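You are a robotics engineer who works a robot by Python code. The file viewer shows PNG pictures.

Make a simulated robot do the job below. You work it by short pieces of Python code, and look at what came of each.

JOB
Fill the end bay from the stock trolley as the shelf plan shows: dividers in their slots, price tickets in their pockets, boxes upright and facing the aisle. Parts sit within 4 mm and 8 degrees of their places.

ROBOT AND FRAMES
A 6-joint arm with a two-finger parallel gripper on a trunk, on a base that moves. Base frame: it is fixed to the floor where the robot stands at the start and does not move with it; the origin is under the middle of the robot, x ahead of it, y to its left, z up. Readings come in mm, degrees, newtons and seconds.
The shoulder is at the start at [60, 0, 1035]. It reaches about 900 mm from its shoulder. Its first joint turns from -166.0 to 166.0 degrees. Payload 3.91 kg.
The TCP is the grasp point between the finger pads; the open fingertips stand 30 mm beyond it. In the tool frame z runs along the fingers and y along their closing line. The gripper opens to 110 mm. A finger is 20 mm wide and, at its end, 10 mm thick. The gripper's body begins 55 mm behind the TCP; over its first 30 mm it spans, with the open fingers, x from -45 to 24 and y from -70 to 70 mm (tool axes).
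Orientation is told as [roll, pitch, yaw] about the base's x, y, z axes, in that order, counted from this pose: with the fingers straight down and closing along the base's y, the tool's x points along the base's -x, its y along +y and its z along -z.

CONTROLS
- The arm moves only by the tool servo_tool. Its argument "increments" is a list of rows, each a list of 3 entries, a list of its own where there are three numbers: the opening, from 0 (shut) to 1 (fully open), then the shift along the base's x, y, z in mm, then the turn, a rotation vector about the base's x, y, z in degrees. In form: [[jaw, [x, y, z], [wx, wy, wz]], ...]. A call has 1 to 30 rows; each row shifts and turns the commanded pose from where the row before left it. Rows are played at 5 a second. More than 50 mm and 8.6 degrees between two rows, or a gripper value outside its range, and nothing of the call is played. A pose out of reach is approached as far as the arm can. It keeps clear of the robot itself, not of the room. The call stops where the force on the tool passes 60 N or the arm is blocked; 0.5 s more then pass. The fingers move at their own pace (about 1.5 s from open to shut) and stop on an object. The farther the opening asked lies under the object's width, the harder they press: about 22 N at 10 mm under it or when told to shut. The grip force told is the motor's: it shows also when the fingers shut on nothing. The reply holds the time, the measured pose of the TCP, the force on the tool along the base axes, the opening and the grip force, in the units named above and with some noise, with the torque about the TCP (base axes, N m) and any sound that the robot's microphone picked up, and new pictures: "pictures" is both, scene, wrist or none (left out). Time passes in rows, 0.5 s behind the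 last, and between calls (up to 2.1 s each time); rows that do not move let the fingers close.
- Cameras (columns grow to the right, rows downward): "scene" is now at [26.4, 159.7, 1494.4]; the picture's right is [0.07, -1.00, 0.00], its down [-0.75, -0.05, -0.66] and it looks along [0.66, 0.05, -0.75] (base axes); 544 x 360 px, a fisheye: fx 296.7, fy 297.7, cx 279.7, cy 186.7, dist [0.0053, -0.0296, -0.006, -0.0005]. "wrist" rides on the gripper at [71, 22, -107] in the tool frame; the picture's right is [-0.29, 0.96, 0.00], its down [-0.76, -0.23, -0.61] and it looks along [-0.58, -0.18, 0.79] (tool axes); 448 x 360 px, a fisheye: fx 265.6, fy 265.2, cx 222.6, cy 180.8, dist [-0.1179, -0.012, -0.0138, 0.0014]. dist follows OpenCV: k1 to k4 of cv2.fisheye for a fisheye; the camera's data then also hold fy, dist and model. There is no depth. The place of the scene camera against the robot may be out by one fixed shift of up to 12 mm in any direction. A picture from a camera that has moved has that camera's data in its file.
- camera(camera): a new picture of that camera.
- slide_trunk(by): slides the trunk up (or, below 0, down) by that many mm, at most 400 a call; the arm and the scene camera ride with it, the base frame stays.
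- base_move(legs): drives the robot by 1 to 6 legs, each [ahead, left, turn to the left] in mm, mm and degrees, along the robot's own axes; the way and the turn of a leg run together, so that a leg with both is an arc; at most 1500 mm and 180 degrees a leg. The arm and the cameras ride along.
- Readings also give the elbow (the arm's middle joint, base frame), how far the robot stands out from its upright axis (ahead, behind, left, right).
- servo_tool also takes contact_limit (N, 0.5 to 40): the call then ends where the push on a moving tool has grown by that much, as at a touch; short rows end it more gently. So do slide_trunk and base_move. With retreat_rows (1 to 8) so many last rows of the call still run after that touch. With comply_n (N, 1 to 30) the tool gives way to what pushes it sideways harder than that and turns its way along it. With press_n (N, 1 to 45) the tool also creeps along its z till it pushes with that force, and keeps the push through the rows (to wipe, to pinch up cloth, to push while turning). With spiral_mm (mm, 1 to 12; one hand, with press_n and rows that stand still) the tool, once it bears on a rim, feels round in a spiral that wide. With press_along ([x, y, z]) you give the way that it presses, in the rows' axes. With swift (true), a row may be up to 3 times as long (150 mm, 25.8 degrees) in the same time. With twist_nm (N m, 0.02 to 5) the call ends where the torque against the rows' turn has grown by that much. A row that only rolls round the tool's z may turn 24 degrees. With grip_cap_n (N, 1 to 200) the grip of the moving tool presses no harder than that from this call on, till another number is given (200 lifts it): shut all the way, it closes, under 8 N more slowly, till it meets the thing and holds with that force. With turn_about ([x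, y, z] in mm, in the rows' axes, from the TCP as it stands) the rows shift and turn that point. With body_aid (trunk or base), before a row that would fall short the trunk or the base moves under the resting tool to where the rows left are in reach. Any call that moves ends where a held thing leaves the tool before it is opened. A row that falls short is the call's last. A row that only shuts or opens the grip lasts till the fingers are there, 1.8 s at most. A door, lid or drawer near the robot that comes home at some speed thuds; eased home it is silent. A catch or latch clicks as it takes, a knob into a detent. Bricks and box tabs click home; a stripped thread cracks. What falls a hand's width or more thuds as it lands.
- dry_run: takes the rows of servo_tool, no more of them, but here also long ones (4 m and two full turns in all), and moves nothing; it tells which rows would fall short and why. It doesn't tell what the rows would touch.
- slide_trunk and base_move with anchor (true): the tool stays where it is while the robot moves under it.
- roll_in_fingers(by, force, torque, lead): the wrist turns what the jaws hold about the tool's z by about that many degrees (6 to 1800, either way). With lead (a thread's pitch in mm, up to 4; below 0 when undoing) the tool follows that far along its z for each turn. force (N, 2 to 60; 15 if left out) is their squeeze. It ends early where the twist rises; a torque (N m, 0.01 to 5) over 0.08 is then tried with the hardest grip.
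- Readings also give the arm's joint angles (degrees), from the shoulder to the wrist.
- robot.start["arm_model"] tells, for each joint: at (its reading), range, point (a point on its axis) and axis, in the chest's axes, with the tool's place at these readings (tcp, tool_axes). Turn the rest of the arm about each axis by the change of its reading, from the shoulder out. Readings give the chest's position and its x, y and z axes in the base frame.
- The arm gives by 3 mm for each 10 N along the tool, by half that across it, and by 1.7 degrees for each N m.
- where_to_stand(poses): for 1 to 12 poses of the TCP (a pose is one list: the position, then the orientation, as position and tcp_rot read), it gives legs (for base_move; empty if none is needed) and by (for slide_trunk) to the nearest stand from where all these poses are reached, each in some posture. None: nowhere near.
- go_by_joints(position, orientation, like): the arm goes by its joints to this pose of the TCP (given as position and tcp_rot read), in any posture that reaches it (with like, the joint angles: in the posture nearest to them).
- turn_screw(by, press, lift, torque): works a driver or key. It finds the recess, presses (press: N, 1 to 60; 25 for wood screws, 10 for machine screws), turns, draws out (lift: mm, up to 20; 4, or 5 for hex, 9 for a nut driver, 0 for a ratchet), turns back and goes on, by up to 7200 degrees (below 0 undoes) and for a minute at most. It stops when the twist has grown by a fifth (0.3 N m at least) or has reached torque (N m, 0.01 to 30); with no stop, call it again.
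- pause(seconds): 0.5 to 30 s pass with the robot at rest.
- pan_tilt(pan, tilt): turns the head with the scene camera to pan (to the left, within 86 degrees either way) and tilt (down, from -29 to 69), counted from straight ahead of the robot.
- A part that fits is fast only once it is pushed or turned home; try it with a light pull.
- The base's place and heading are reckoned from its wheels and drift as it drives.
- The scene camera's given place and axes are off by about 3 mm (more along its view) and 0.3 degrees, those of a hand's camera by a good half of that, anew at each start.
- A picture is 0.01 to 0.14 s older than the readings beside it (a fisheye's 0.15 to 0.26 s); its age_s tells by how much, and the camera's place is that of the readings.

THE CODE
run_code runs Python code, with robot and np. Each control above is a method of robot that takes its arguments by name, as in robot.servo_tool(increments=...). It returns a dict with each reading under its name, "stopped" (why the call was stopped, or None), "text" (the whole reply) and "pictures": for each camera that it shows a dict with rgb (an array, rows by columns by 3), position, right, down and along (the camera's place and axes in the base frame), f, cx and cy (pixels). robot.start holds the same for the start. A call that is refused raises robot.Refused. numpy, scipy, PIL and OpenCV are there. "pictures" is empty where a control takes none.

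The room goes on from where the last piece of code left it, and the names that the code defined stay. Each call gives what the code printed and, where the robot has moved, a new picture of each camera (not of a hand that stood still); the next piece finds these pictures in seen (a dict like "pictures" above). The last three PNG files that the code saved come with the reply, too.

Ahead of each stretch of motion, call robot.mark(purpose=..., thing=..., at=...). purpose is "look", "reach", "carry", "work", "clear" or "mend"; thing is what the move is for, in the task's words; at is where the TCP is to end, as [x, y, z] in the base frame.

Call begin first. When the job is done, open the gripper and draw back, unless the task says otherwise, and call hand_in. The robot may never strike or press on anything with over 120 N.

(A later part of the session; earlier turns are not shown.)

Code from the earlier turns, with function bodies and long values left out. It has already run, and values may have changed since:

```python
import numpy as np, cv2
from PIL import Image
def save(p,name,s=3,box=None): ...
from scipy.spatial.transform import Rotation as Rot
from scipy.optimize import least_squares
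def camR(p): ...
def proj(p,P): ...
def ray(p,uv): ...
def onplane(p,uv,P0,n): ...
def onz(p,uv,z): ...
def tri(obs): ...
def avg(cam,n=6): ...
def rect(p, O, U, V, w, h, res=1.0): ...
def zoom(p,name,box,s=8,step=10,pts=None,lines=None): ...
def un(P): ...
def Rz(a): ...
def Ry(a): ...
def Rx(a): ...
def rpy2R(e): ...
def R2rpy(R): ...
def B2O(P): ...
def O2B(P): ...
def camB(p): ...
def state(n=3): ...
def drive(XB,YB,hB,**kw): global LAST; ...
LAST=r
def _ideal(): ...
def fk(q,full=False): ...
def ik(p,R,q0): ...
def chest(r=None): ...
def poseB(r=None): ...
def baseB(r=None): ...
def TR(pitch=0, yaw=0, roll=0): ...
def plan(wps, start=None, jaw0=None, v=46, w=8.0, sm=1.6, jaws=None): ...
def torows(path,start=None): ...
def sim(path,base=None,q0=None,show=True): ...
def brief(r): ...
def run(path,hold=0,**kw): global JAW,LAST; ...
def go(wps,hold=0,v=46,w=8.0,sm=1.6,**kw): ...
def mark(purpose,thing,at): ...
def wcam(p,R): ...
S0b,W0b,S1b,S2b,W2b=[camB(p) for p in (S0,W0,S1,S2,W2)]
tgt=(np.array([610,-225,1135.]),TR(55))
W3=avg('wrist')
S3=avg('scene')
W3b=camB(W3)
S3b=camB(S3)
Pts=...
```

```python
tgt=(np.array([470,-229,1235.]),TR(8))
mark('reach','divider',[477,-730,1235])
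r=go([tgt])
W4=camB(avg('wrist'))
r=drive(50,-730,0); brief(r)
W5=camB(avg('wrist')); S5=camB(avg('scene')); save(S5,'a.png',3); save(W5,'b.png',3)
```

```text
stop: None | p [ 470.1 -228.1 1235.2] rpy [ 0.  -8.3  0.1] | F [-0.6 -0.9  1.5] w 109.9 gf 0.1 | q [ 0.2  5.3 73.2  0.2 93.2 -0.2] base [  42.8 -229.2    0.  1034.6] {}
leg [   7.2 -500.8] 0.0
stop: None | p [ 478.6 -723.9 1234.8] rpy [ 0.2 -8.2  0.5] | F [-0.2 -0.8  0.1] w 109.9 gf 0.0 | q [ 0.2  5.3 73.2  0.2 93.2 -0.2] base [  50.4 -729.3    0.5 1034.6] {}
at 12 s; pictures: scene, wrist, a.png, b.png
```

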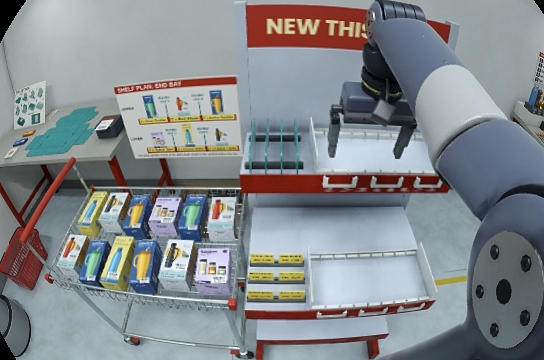

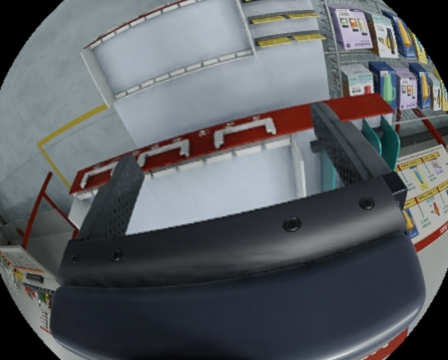

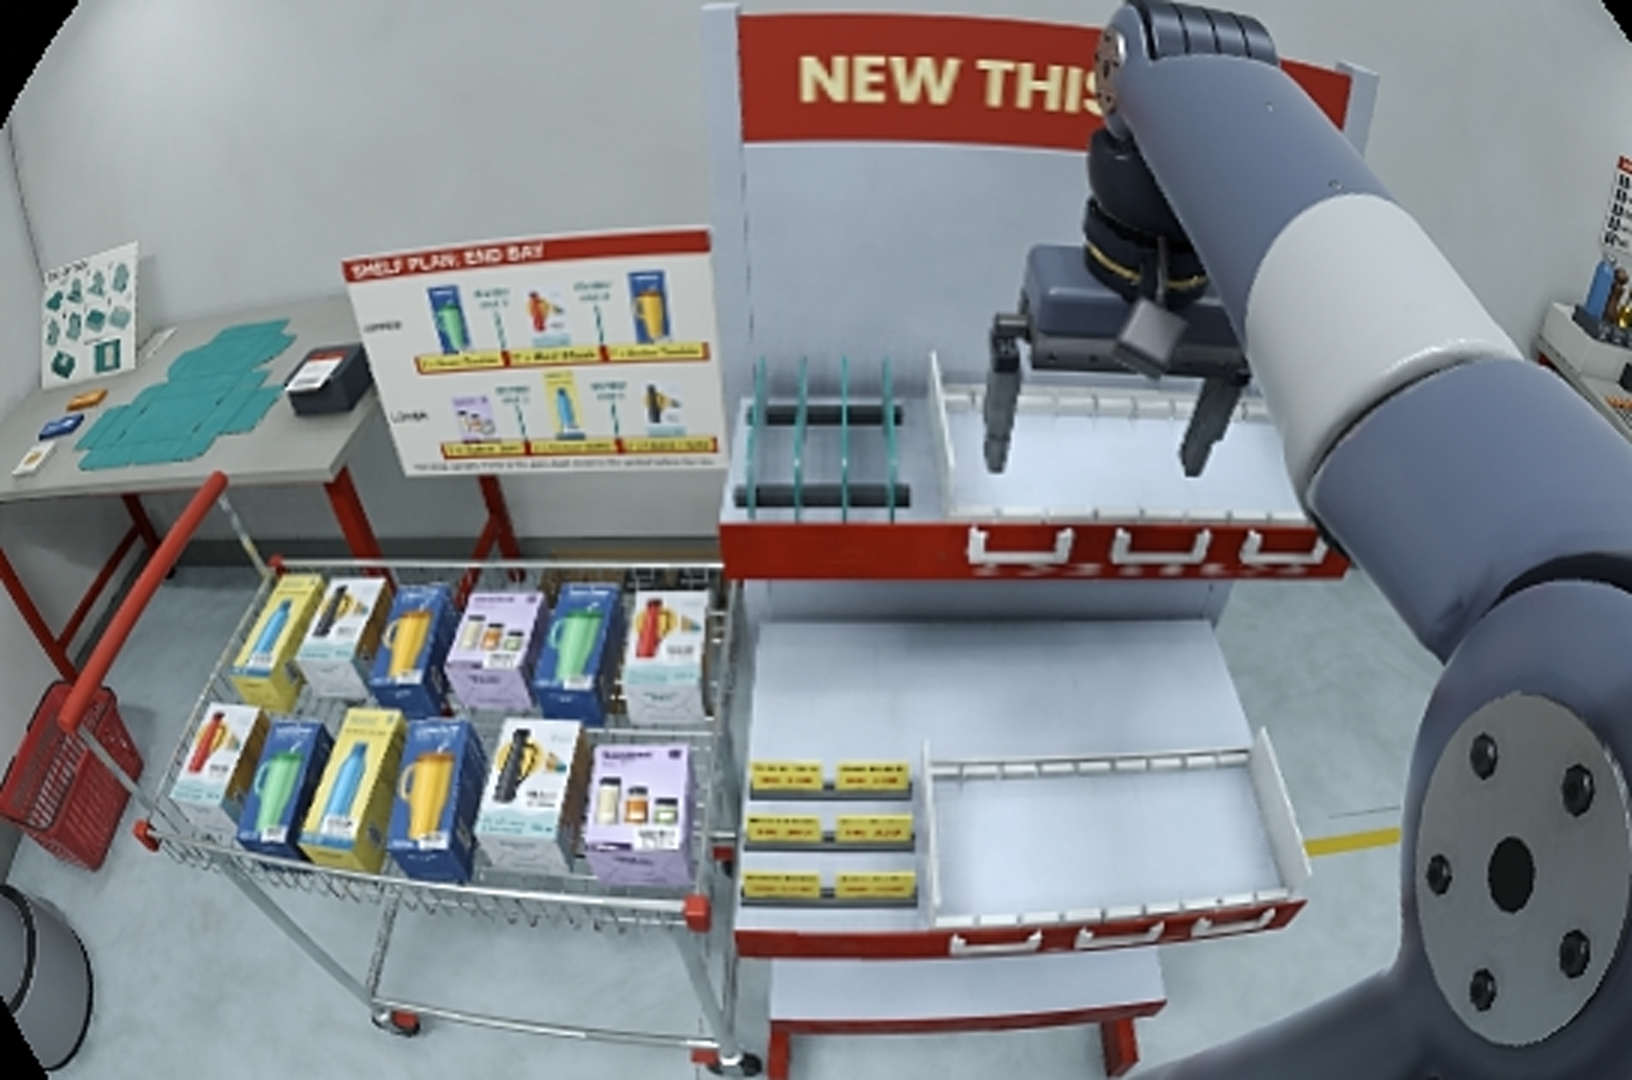

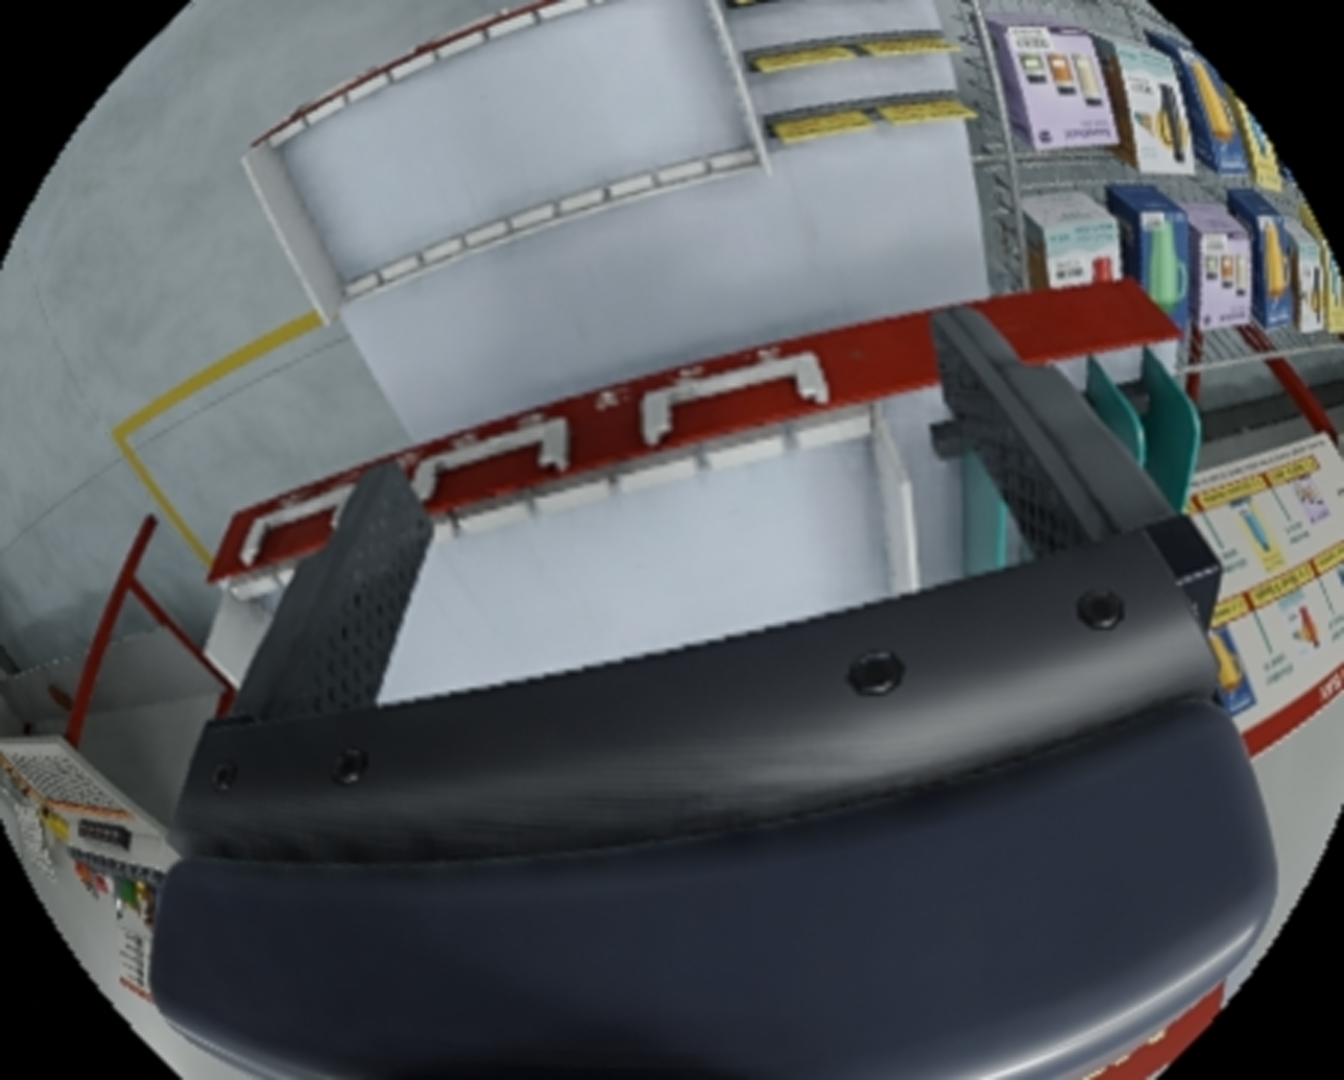

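```python
zoom(S5,'a.png',(235,105,455,200),7)
zoom(S5,'b.png',(240,235,445,325),7)
zoom(W5,'c.png',(70,0,330,115),6)
```

```text
at 12 s; pictures: a.png, b.png, c.png
```

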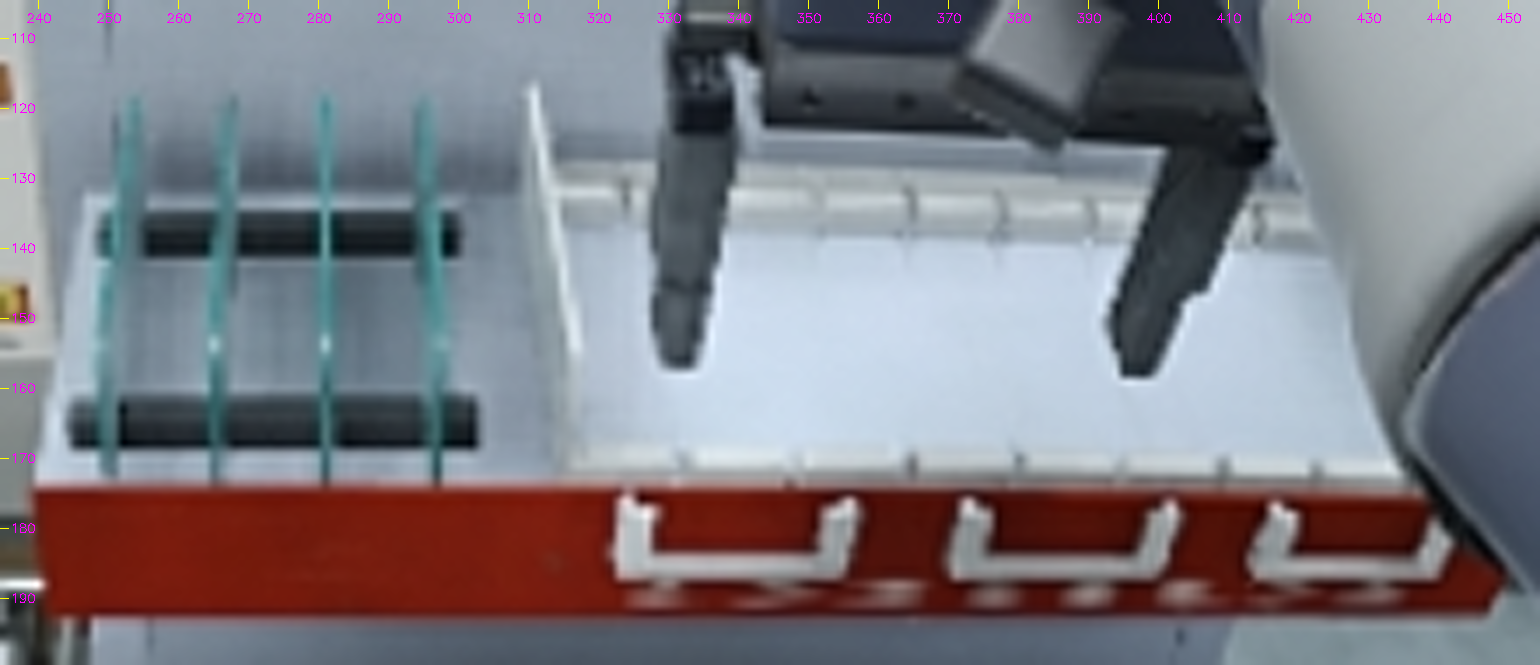

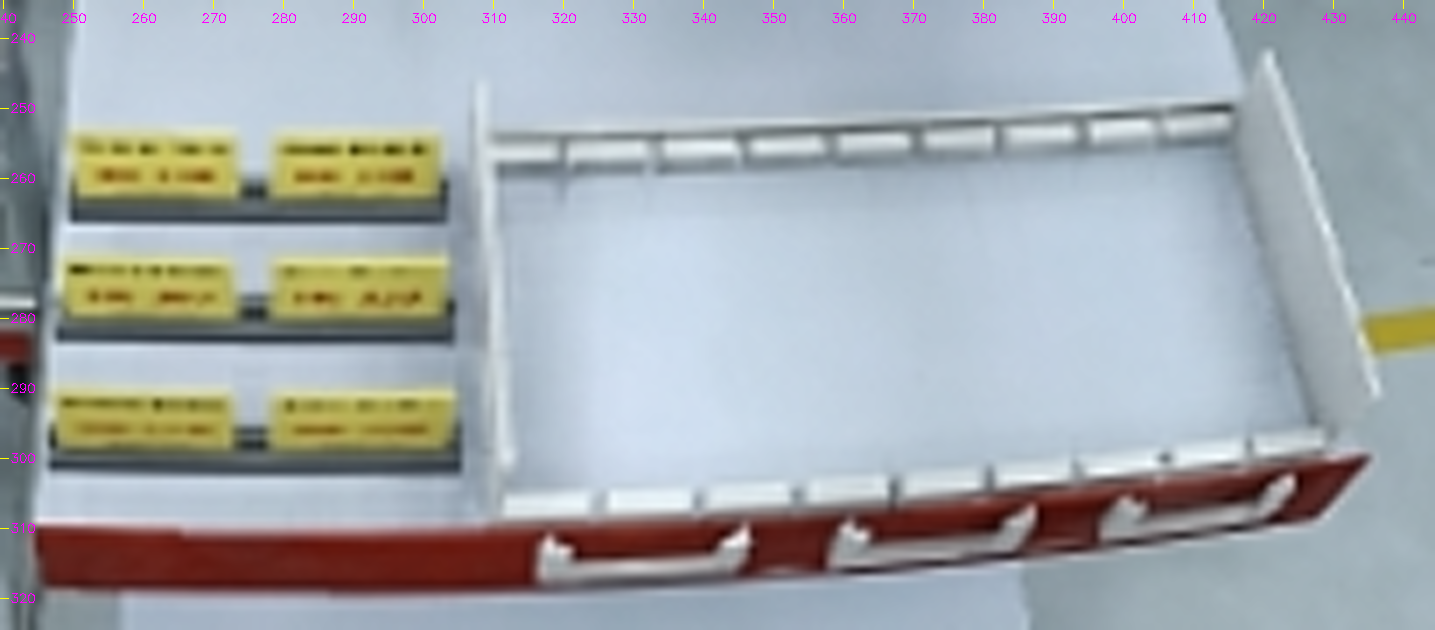

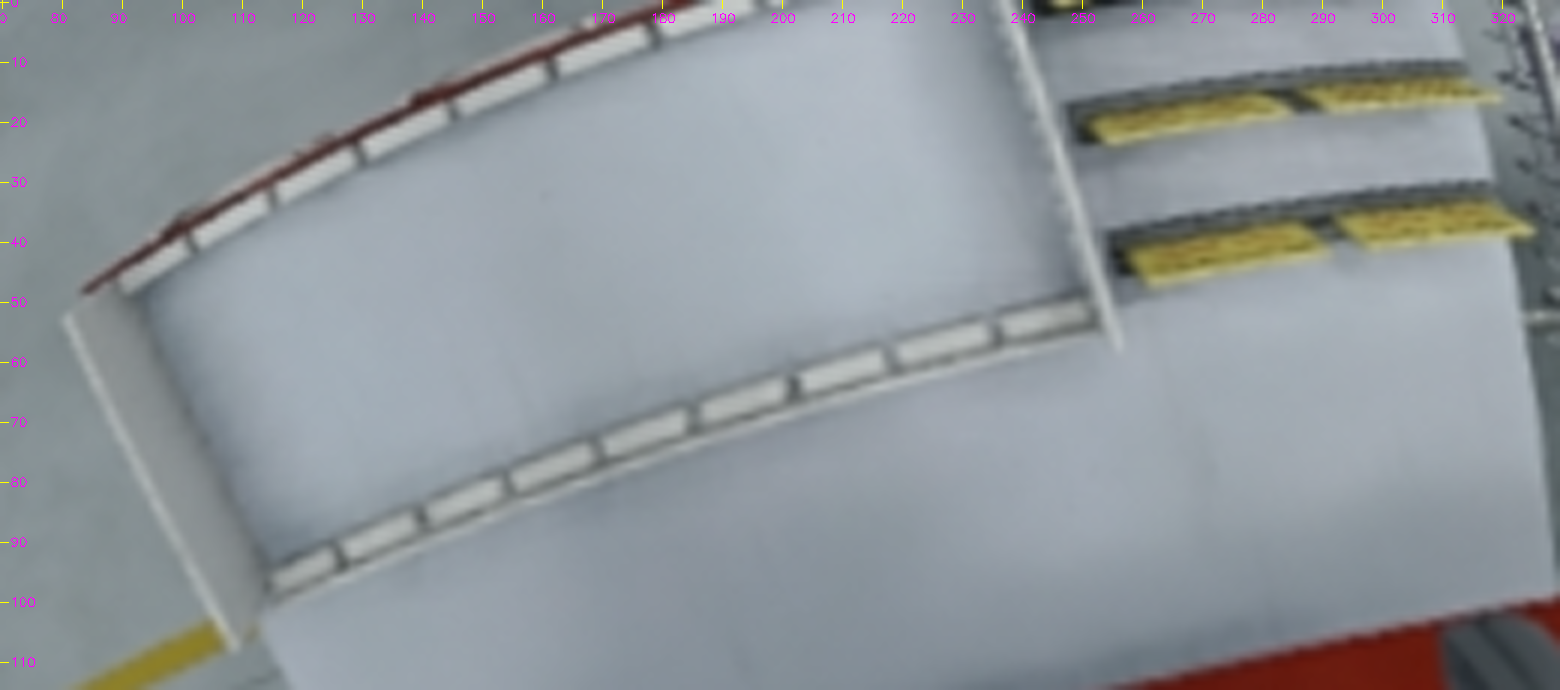

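```python
zoom(W5,'a.png',(190,85,410,205),7)
zoom(W5,'b.png',(60,120,220,220),8)
tp,tR=poseB()
pts=[tp+tR@np.array([x,y,z]) for x in (-10,10) for y in (-65,-55,55,65) for z in (30,)]
zoom(S5,'c.png',(315,75,430,170),11,pts=pts)
```

```text
at 12 s; pictures: a.png, b.png, c.png
```

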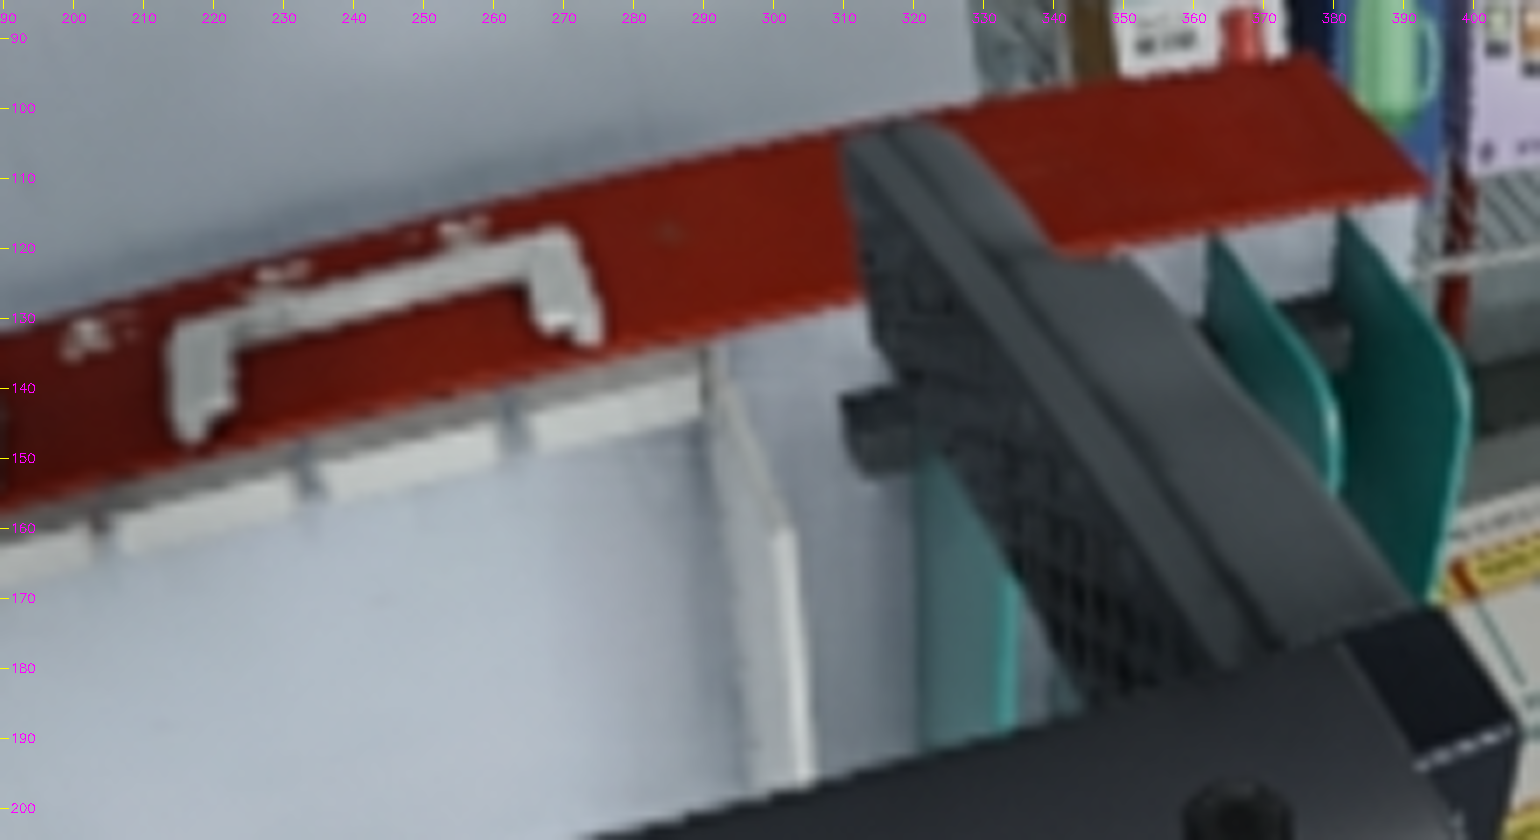

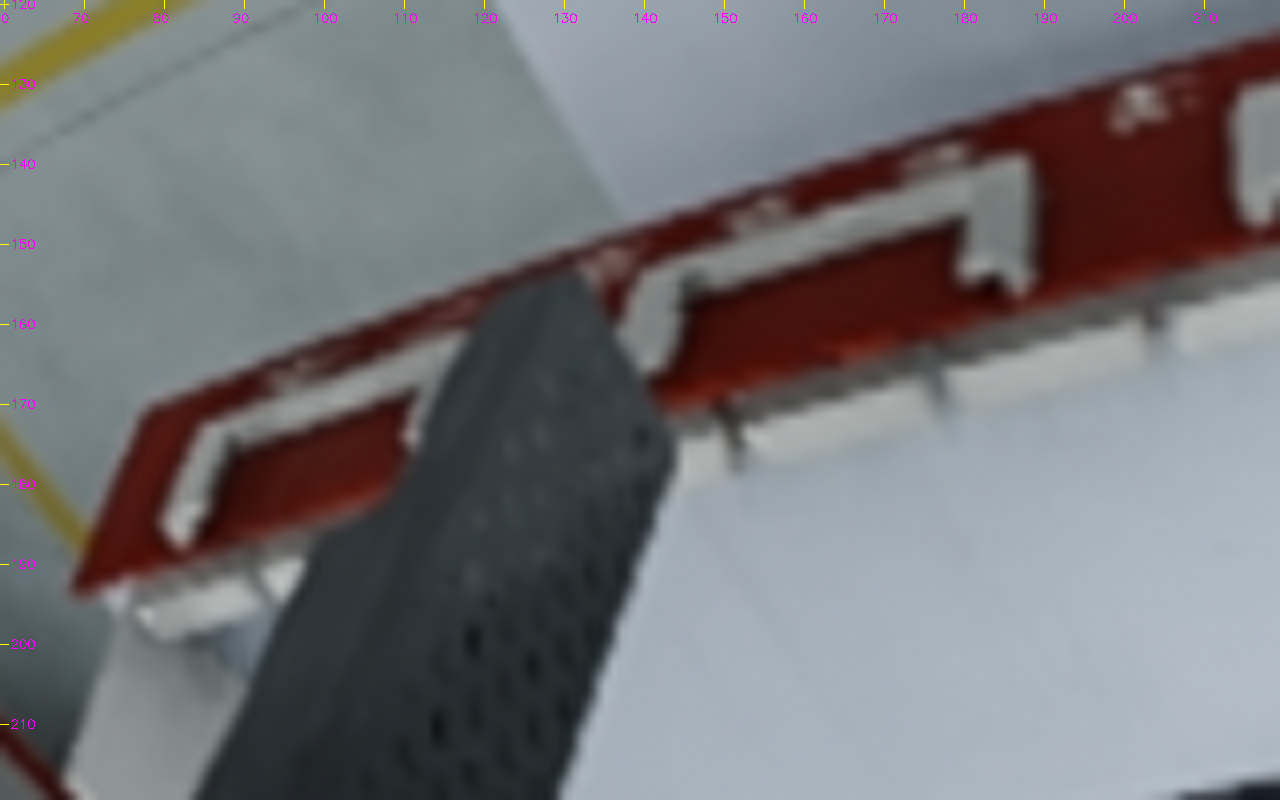

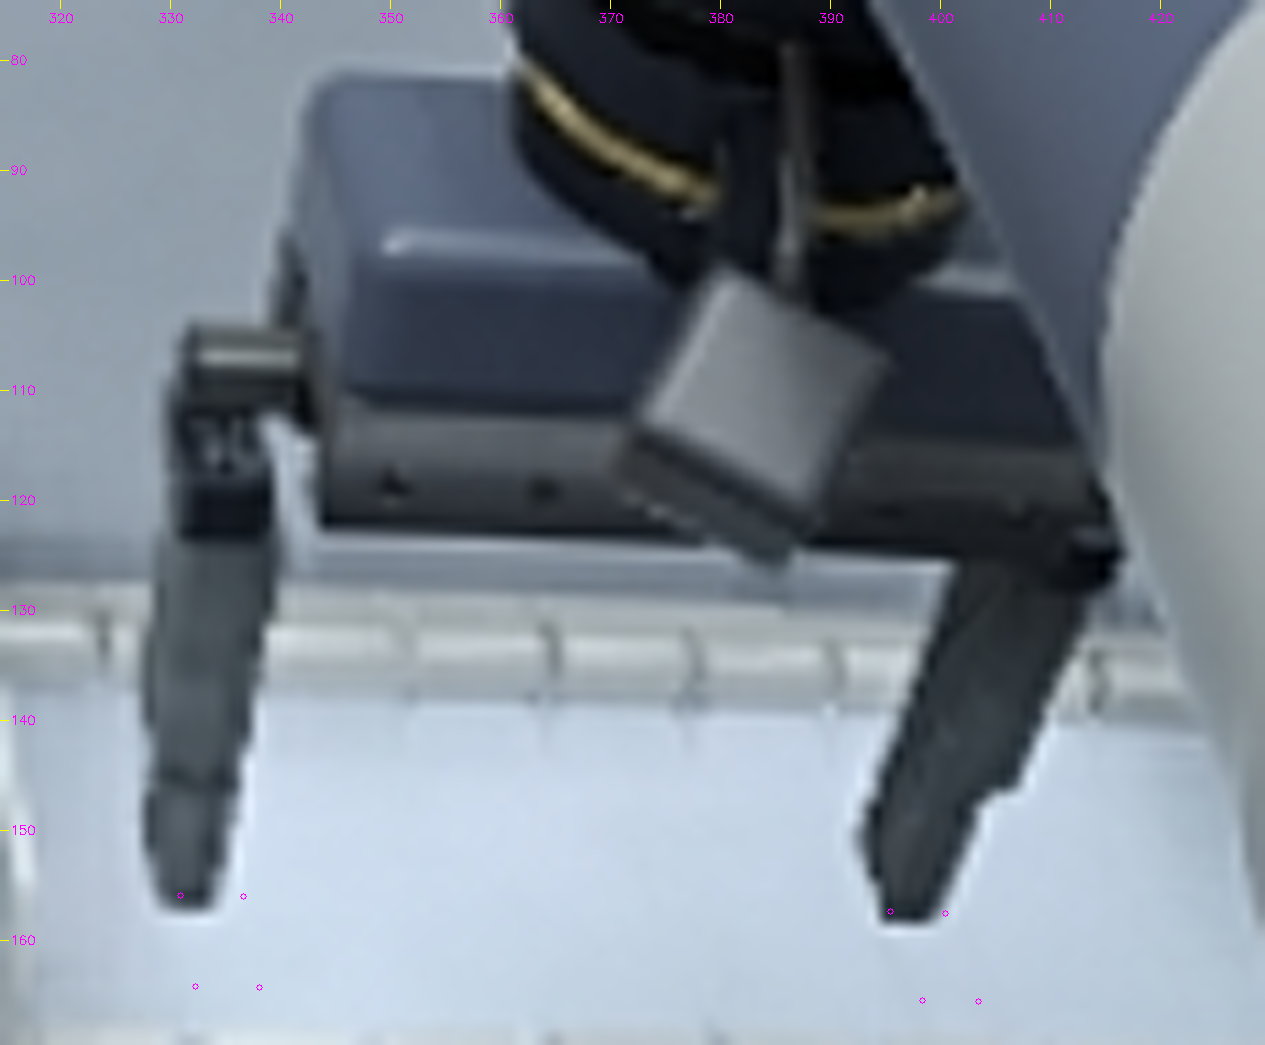

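```python
CAL={'s':np.zeros(6),'w':np.zeros(6)}
def cor(p,cal=None):
    cal=cal or CAL
    isw=p['rgb'].shape[1]==448; c=cal['w' if isw else 's']; R=camR(p); q=dict(p)
    q['position']=p['position']+(R@c[:3] if isw else c[:3])
    R2=R@Rot.from_rotvec(c[3:],degrees=True).as_matrix()
    q['right'],q['down'],q['along']=R2.T
    return q
tp5,tR5=poseB()
print('tips in wrist',proj(W5,[tp5+tR5@np.array([x,y,30]) for y in (-55,55) for x in (10,-10)]))
OB={}
def ob(name,*a):
    OB.setdefault(name,[])
    for p,uv in zip(a[::2],a[1::2]): OB[name].append((p,uv))
ob('L_lwR',S5,(308.2,246.5),W5,(256,57.5)); ob('L_rwR',S5,(420.7,242),W5,(109,108)); ob('L_rwF',S5,(436.3,291),W5,(80.7,52.3))
for k,(a,b) in enumerate(zip([(319.8,256.3),(333,256),(346,255.6),(358.3,255.2),(370.5,254.7),(382,254),(394.2,253.3),(405,252.7)],[(235.7,54.3),(218.5,59),(201.8,64),(185,69.3),(169.5,74.8),(154.3,80.2),(140,86),(126,92)]),1): ob('Lr%d'%k,S5,a,W5,b)
for k,(a,b) in enumerate(zip([(353,305.2),(367,304.3),(380.5,303.2),(393,302),(405.7,300.5),(417.8,299)],[(178.8,5.3),(161.5,11.3),(145,18),(129.5,25),(115,32.7),(101.3,40)]),3): ob('Lf%d'%k,S5,a,W5,b)
ob('U_TL',S5,(239.3,174.3),W5,(394,111.5)); ob('U_BL',S5,(241,192.5),W5,(376,92)); ob('U_BR',S5,(447,192.5),W5,(78,170.5))
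for k,(a,b) in enumerate(zip([(332.3,170.3),(348.5,170.5),(364.8,170.7),(380,170.8)],[(263,147),(234,153.7),(204.7,161.3),(177.3,168.7)]),1): ob('Uf%d'%k,S5,a,W5,b)
ob('U_lwF',S5,(316.5,154.5),W5,(301.5,160)); ob('Up1L',S5,(322.7,187.3),W5,(270.5,117)); ob('Up1R',S5,(355,187.3),W5,(214,130.5)); ob('Up2L',S5,(370.5,187.5),W5,(188,138.7)); ob('Up3R',S5,(440,187.5),W5,(85,172.8)); ob('Umark',S5,(313.5,185),W5,(285,117.7))
TIPS=[(S5,(334,157.3),(10,55)),(S5,(394.7,158.3),(10,-55)),(S5,(392.3,150.3),(-10,-55)),(W5,(132,153),(10,-55)),(W5,(144,176),(-10,-55)),(W5,(310,104),(10,55)),(W5,(314,134),(-10,55))]
def BA(show=True,extra=None):
    names=list(OB); X0=np.array([tri([(cor(p),uv) for p,uv in OB[n]])[0] for n in names])
    def f(x):
        cal={'s':x[:6],'w':x[6:12]}; tz,tw=x[12],x[13]; X=x[14:].reshape(-1,3); res=[]; cache={}
        def C(p):
            if id(p) not in cache: cache[id(p)]=cor(p,cal)
            return cache[id(p)]
        for n,P in zip(names,X):
            for p,uv in OB[n]: res+=list((proj(C(p),P)-uv)/0.5)
        for p,uv,(a,b) in TIPS: res+=list((proj(C(p),tp5+tR5@np.array([a*tw,b,tz]))-uv)/0.8)
        res+=list(x[:6]/[8,8,8,.3,.3,.3])+list(x[6:12]/[1.5,1.5,2,.17,.17,.17])+[(tz-30)/1,(tw-1)/.1]
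        if extra: res+=list(extra(dict(zip(names,X))))
        return np.array(res)
    s=least_squares(f,np.r_[CAL['s'],CAL['w'],30,1,X0.ravel()],loss='soft_l1'); x=s.x
    CAL['s'],CAL['w']=x[:6],x[6:12]; X=dict(zip(names,x[14:].reshape(-1,3)))
    print('scene',np.round(x[:6],2).tolist(),'wrist',np.round(x[6:12],2).tolist(),x[12:14],'cost',s.cost)
    if show:
        for n in names: print(n,X[n],[np.round(proj(cor(p),X[n])-uv,1).tolist() for p,uv in OB[n]])
        print([np.round(proj(cor(p),tp5+tR5@np.array([a*x[13],b,x[12]]))-uv,1).tolist() for p,uv,(a,b) in TIPS])
    return X
X=BA()
```

```text
tips in wrist [[134.6 150.7]
 [147.6 175.1]
 [309.9 103.9]
 [314.4 133.3]]
scene [-2.83, -6.64, -6.41, -0.6, 0.07, -0.12] wrist [0.87, -0.67, 1.97, -0.03, 0.06, 0.08] [29.4  1. ] cost 9.335627169907296
L_lwR [ 580.8 -660.   804.8] [[0.1, 0.1], [0.1, 0.0]]
L_rwR [  584.6 -1014.5   806.1] [[-0.2, 0.1], [-0.1, 0.1]]
L_rwF [  410.7 -1016.6   803.9] [[-0.1, 0.0], [-0.1, 0.0]]
Lr1 [ 577.9 -698.6  758.1] [[0.1, 0.1], [0.1, 0.0]]
Lr2 [ 578.9 -739.   757.3] [[0.1, 0.0], [0.1, 0.0]]
Lr3 [ 579.3 -778.8  757.7] [[-0.1, -0.0], [-0.1, -0.0]]
Lr4 [ 580.  -819.   756.6] [[0.2, 0.0], [0.2, -0.0]]
Lr5 [ 580.6 -858.1  756.5] [[0.1, 0.0], [0.0, -0.0]]
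Lr6 [ 579.1 -895.9  759.9] [[0.3, 0.0], [0.2, -0.0]]
Lr7 [ 578.9 -935.4  761. ] [[-0.2, 0.0], [-0.1, 0.0]]
Lr8 [ 579.4 -975.4  760.4] [[0.3, -0.0], [0.2, -0.1]]
Lf3 [ 414.7 -779.9  753.3] [[-0.1, -0.0], [-0.0, -0.0]]
Lf4 [ 414.1 -819.7  754.8] [[-0.1, -0.0], [-0.1, 0.0]]
Lf5 [ 414.  -859.4  755.5] [[-0.1, -0.0], [-0.1, 0.0]]
Lf6 [ 413.9 -898.2  756. ] [[0.2, 0.0], [0.2, -0.0]]
Lf7 [ 414.8 -938.3  755.6] [[0.1, -0.0], [0.1, -0.0]]
Lf8 [ 413.9 -976.6  758.5] [[0.1, -0.0], [0.1, -0.0]]
U_TL [ 600.5 -482.8 1057.2] [[-0.1, -0.4], [-0.2, -0.2]]
U_BL [ 600.  -482.4  997.6] [[0.1, 0.2], [0.1, 0.1]]
U_BR [  600.7 -1031.2  1002.1] [[-0.2, 0.1], [-0.1, 0.1]]
Uf1 [ 612.4 -699.3 1061.9] [[-0.3, -0.3], [-0.2, -0.1]]
Uf2 [ 611.4 -738.1 1062.6] [[-0.3, -0.2], [-0.2, -0.1]]
Uf3 [ 612.7 -778.7 1061.7] [[-0.4, -0.1], [-0.2, -0.0]]
Uf4 [ 613.5 -818.6 1061.5] [[-0.1, -0.0], [-0.0, 0.0]]
U_lwF [ 606.1 -658.7 1109.1] [[0.3, 0.6], [0.2, 0.2]]
Up1L [ 594.2 -678.5 1024.2] [[-0.3, -0.2], [-0.2, -0.1]]
Up1R [ 593.1 -758.5 1025.3] [[0.2, 0.1], [0.1, 0.0]]
Up2L [ 597.  -798.8 1021.8] [[-0.1, -0.0], [-0.1, 0.0]]
Up3R [ 596.1 -996.9 1024.8] [[-0.0, 0.0], [-0.0, 0.0]]
Umark [ 601.4 -658.  1023.6] [[0.1, 0.1], [0.1, 0.1]]
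[[0.2, -0.5], [0.4, 0.1], [0.1, 0.3], [-0.1, -0.7], [0.9, 0.3], [-0.3, 0.5], [0.1, -0.4]]
at 12 s; pictures: none, as the robot has not moved
```

```python
def extra(X):
    r=[]
    for pre,ks in (('Lr',range(1,9)),('Lf',range(3,9)),('Uf',range(1,5))):
        ks=list(ks); A=np.array([X[pre+str(k)] for k in ks]); 
        r+=list((A[:,1]+40*np.array(ks)-(A[:,1]+40*np.array(ks)).mean())/0.5)
    z=np.array([X[k][2] for k in X if k[:2] in('Lr','Lf')]); r+=list((z-z.mean())/0.5)
    z=np.array([X[k][2] for k in X if k[:2]=='Uf']); r+=list((z-z.mean())/0.5)
    r+=[(X['U_BL'][2]-X['U_BR'][2])/.5,(X['L_lwR'][2]-X['L_rwR'][2])/.5,(X['L_rwF'][2]-X['L_rwR'][2])/.5]
    return r
ob('D1b',S5,(250,173),W5,(381,114.5)); ob('D2b',S5,(265.3,173.3),W5,(362.5,118)); ob('D1h',S5,(249.3,153.7),W5,(399,142)); ob('D2h',S5,(265,153.7),W5,(380,145))
X=BA(extra=extra)
s5=cor(S5); w5=cor(W5)
for uv in [(253.5,118.7),(267.7,118.5),(281,118.3),(295,118.5),(249.3,153.7),(265,153.7),(281,153.7),(297,153.7)]: print(onz(s5,uv,1110))
print('lw rear',onz(s5,(310.7,116.7),1105))
Image.fromarray(rect(s5,[850,-460,1060],[0,-1,0],[-1,0,0],600,290,0.4)).save('a.png')
Image.fromarray(rect(cor(W3b),[560,-510,1160],[1,0,0],[0,0,-1],300,200,0.25)).save('b.png')
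Image.fromarray(rect(w5,[599,-640,1090],[0,-1,0],[0,0,-1],410,110,0.28)).save('c.png')
```

```text
scene [-2.45, -6.2, -4.02, -0.8, 0.07, -0.05] wrist [0.85, -0.67, 2.05, -0.01, 0.07, 0.07] [29.4  1. ] cost 15.439468354169534
L_lwR [ 582.4 -659.7  799.9] [[0.0, 0.1], [0.0, 0.0]]
L_rwR [  586.9 -1018.1   799.9] [[-0.2, 0.0], [-0.1, 0.1]]
L_rwF [  410.7 -1019.    799.9] [[-0.1, -0.0], [-0.1, -0.0]]
Lr1 [ 580.1 -699.2  751.4] [[0.2, 0.1], [-0.2, 0.2]]
Lr2 [ 580.7 -739.4  751.4] [[0.0, 0.1], [0.1, 0.0]]
Lr3 [ 581.3 -779.4  751.4] [[-0.2, 0.0], [0.0, -0.0]]
Lr4 [ 581.5 -819.5  751.4] [[0.0, -0.0], [0.4, -0.1]]
Lr5 [ 582.  -859.4  751.4] [[0.0, -0.1], [0.1, -0.1]]
Lr6 [ 582.  -899.3  751.3] [[0.4, 0.1], [0.1, 0.1]]
Lr7 [ 582.3 -939.4  751.4] [[-0.2, 0.2], [-0.1, 0.2]]
Lr8 [ 582.5 -979.4  751.4] [[0.3, 0.1], [0.3, -0.0]]
Lf3 [ 414.2 -780.1  751.3] [[0.0, -0.2], [-0.1, -0.2]]
Lf4 [ 413.9 -820.2  751.4] [[-0.1, -0.1], [-0.0, -0.1]]
Lf5 [ 413.9 -860.2  751.4] [[-0.2, -0.1], [0.0, -0.1]]
Lf6 [ 414.  -900.   751.3] [[0.3, -0.0], [0.0, 0.0]]
Lf7 [ 414.8 -940.1  751.3] [[0.1, -0.1], [0.0, -0.1]]
Lf8 [ 414.5 -980.1  751.4] [[0.2, 0.1], [0.1, 0.1]]
U_TL [ 601.1 -482.1 1056.3] [[-0.1, -0.3], [-0.1, -0.1]]
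U_BL [ 600.2 -481.8  997. ] [[0.2, 0.2], [0.2, 0.1]]
U_BR [  604.  -1035.9   997. ] [[-0.0, 0.2], [0.0, 0.1]]
Uf1 [ 613.8 -699.1 1060.1] [[-0.5, -0.3], [-0.1, -0.1]]
Uf2 [ 613.5 -738.9 1060. ] [[-0.3, -0.1], [-0.5, 0.0]]
Uf3 [ 613.9 -779.1 1060.1] [[-0.5, -0.2], [-0.2, -0.1]]
Uf4 [ 614.5 -819.1 1060.1] [[-0.1, -0.1], [-0.0, -0.1]]
U_lwF [ 606.7 -658.6 1108.3] [[0.3, 0.6], [0.2, 0.2]]
Up1L [ 595.2 -678.4 1022.6] [[-0.3, -0.2], [-0.2, -0.1]]
Up1R [ 594.4 -758.8 1023.2] [[0.1, 0.1], [0.1, 0.0]]
Up2L [ 598.6 -799.5 1019.3] [[-0.1, -0.0], [-0.1, 0.0]]
Up3R [ 598.  -999.4 1021.9] [[0.0, -0.0], [0.0, -0.0]]
Umark [ 602.3 -657.8 1022.1] [[0.1, 0.1], [0.1, 0.0]]
D1b [ 606.9 -507.2 1052.2] [[0.2, 0.7], [0.2, 0.2]]
D2b [ 608.8 -543.  1050.4] [[0.2, 0.6], [0.2, 0.2]]
D1h [ 613.3 -507.8 1109.3] [[-0.1, -1.3], [-0.2, -0.3]]
D2h [ 613.7 -543.  1106.3] [[-0.1, -0.3], [-0.1, -0.1]]
[[0.3, -0.3], [0.4, 0.2], [0.1, 0.4], [-0.1, -0.6], [0.8, 0.3], [-0.3, 0.5], [0.2, -0.4]]
[ 763.7 -505.5 1110. ]
[ 764.5 -543.  1110. ]
[ 765.8 -578.1 1110. ]
[ 765.6 -615.1 1110. ]
[ 607.5 -508.7 1110. ]
[ 607.6 -543.7 1110. ]
[ 607.9 -579.1 1110. ]
[ 608.5 -614.5 1110. ]
lw rear [ 785.9 -658.6 1105. ]
at 12 s; pictures: a.png, b.png, c.png
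```

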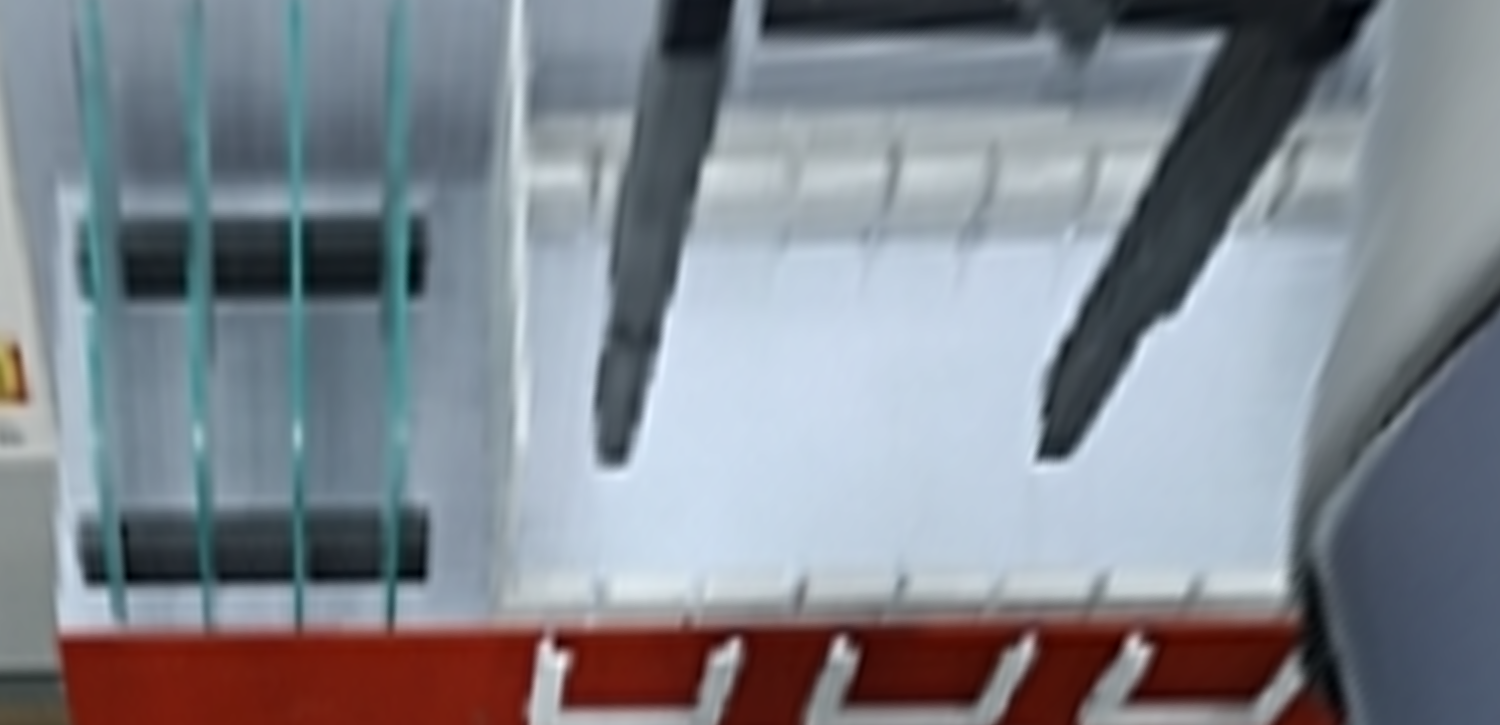

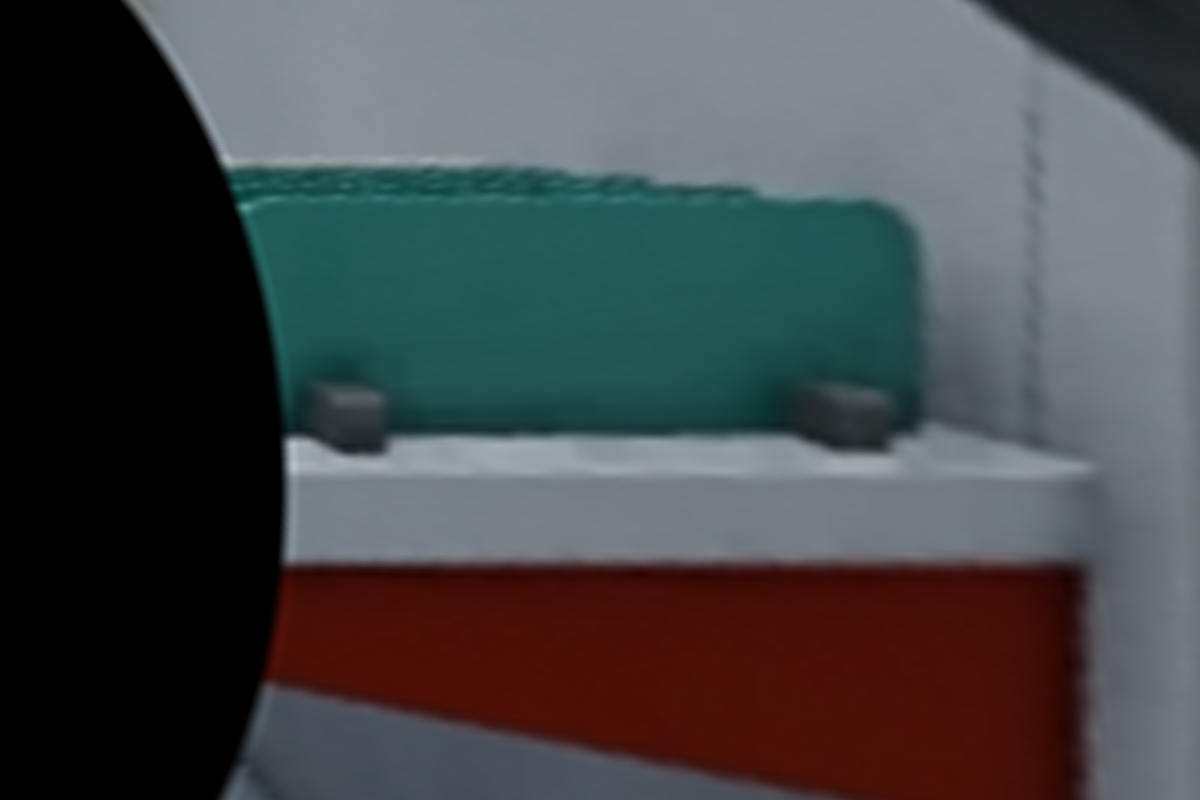

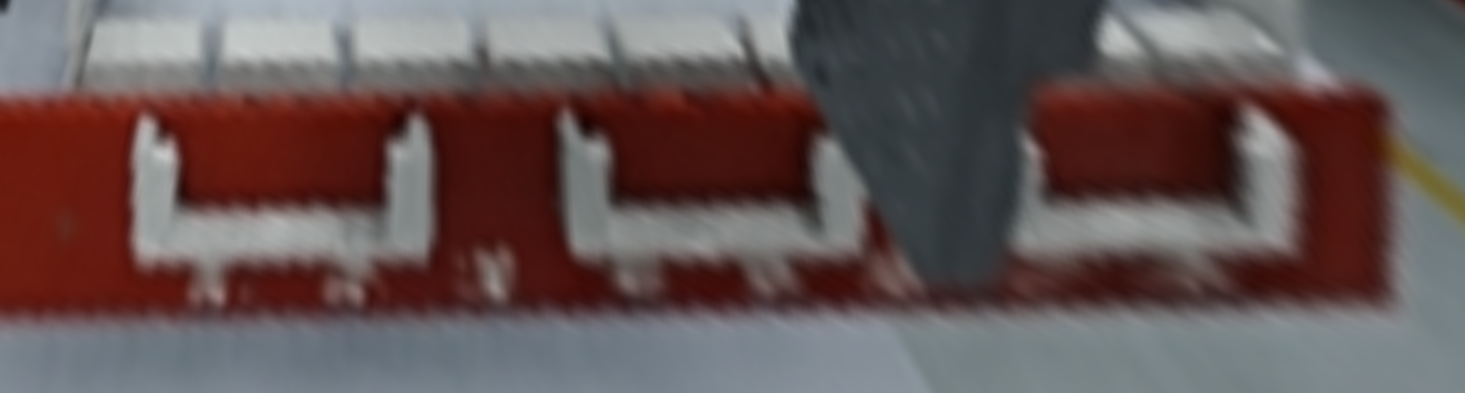

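```python
mark('reach','divider',[668,-614.5,1112])
pa=plan([((645,-616,1185),TR(0),0.25)]); sim(pa[-1:]); r=run(pa)
def shot(n=4):
    global LAST
    w=camB(avg('wrist',n)); 
    # tool pose that belongs to this picture
    c=wcam(np.zeros(3),np.eye(3)); Rw=camR(w)@np.linalg.inv(camR(c)); u,_,vt=np.linalg.svd(Rw); Rw=u@vt
    w['tR']=Rw; w['tp']=w['position']-Rw@c['position']
    return w
W6=shot(); S6=camB(avg('scene',4)); print(W6['tp'],R2rpy(W6['tR']))
L=[([607,y,1110],[779,y,1110]) for y in (-507.5,-543,-578.7,-614.5)]
zoom(cor(W6),'a.png',(0,0,448,260),3,step=20,lines=L); save(S6,'b.png',3)
```

```text
[ 645. -616. 1185.] [-11.5  40.7  34.   -0.  105.3  12. ]  
stop: None | p [ 645.1 -618.1 1184.9] rpy [-0.3  0.1  0. ] | F [ 1.  -0.2 -1.3] w 27.5 gf 0.0 | q [-11.1  40.5  34.2  -0.2 105.4  11.6] base [  50.4 -729.3    0.5 1034. ] {}
[ 645.9 -617.1 1185.2] [-0.2  0.1 -0. ]
at 15 s; pictures: scene, wrist, a.png, b.png
```

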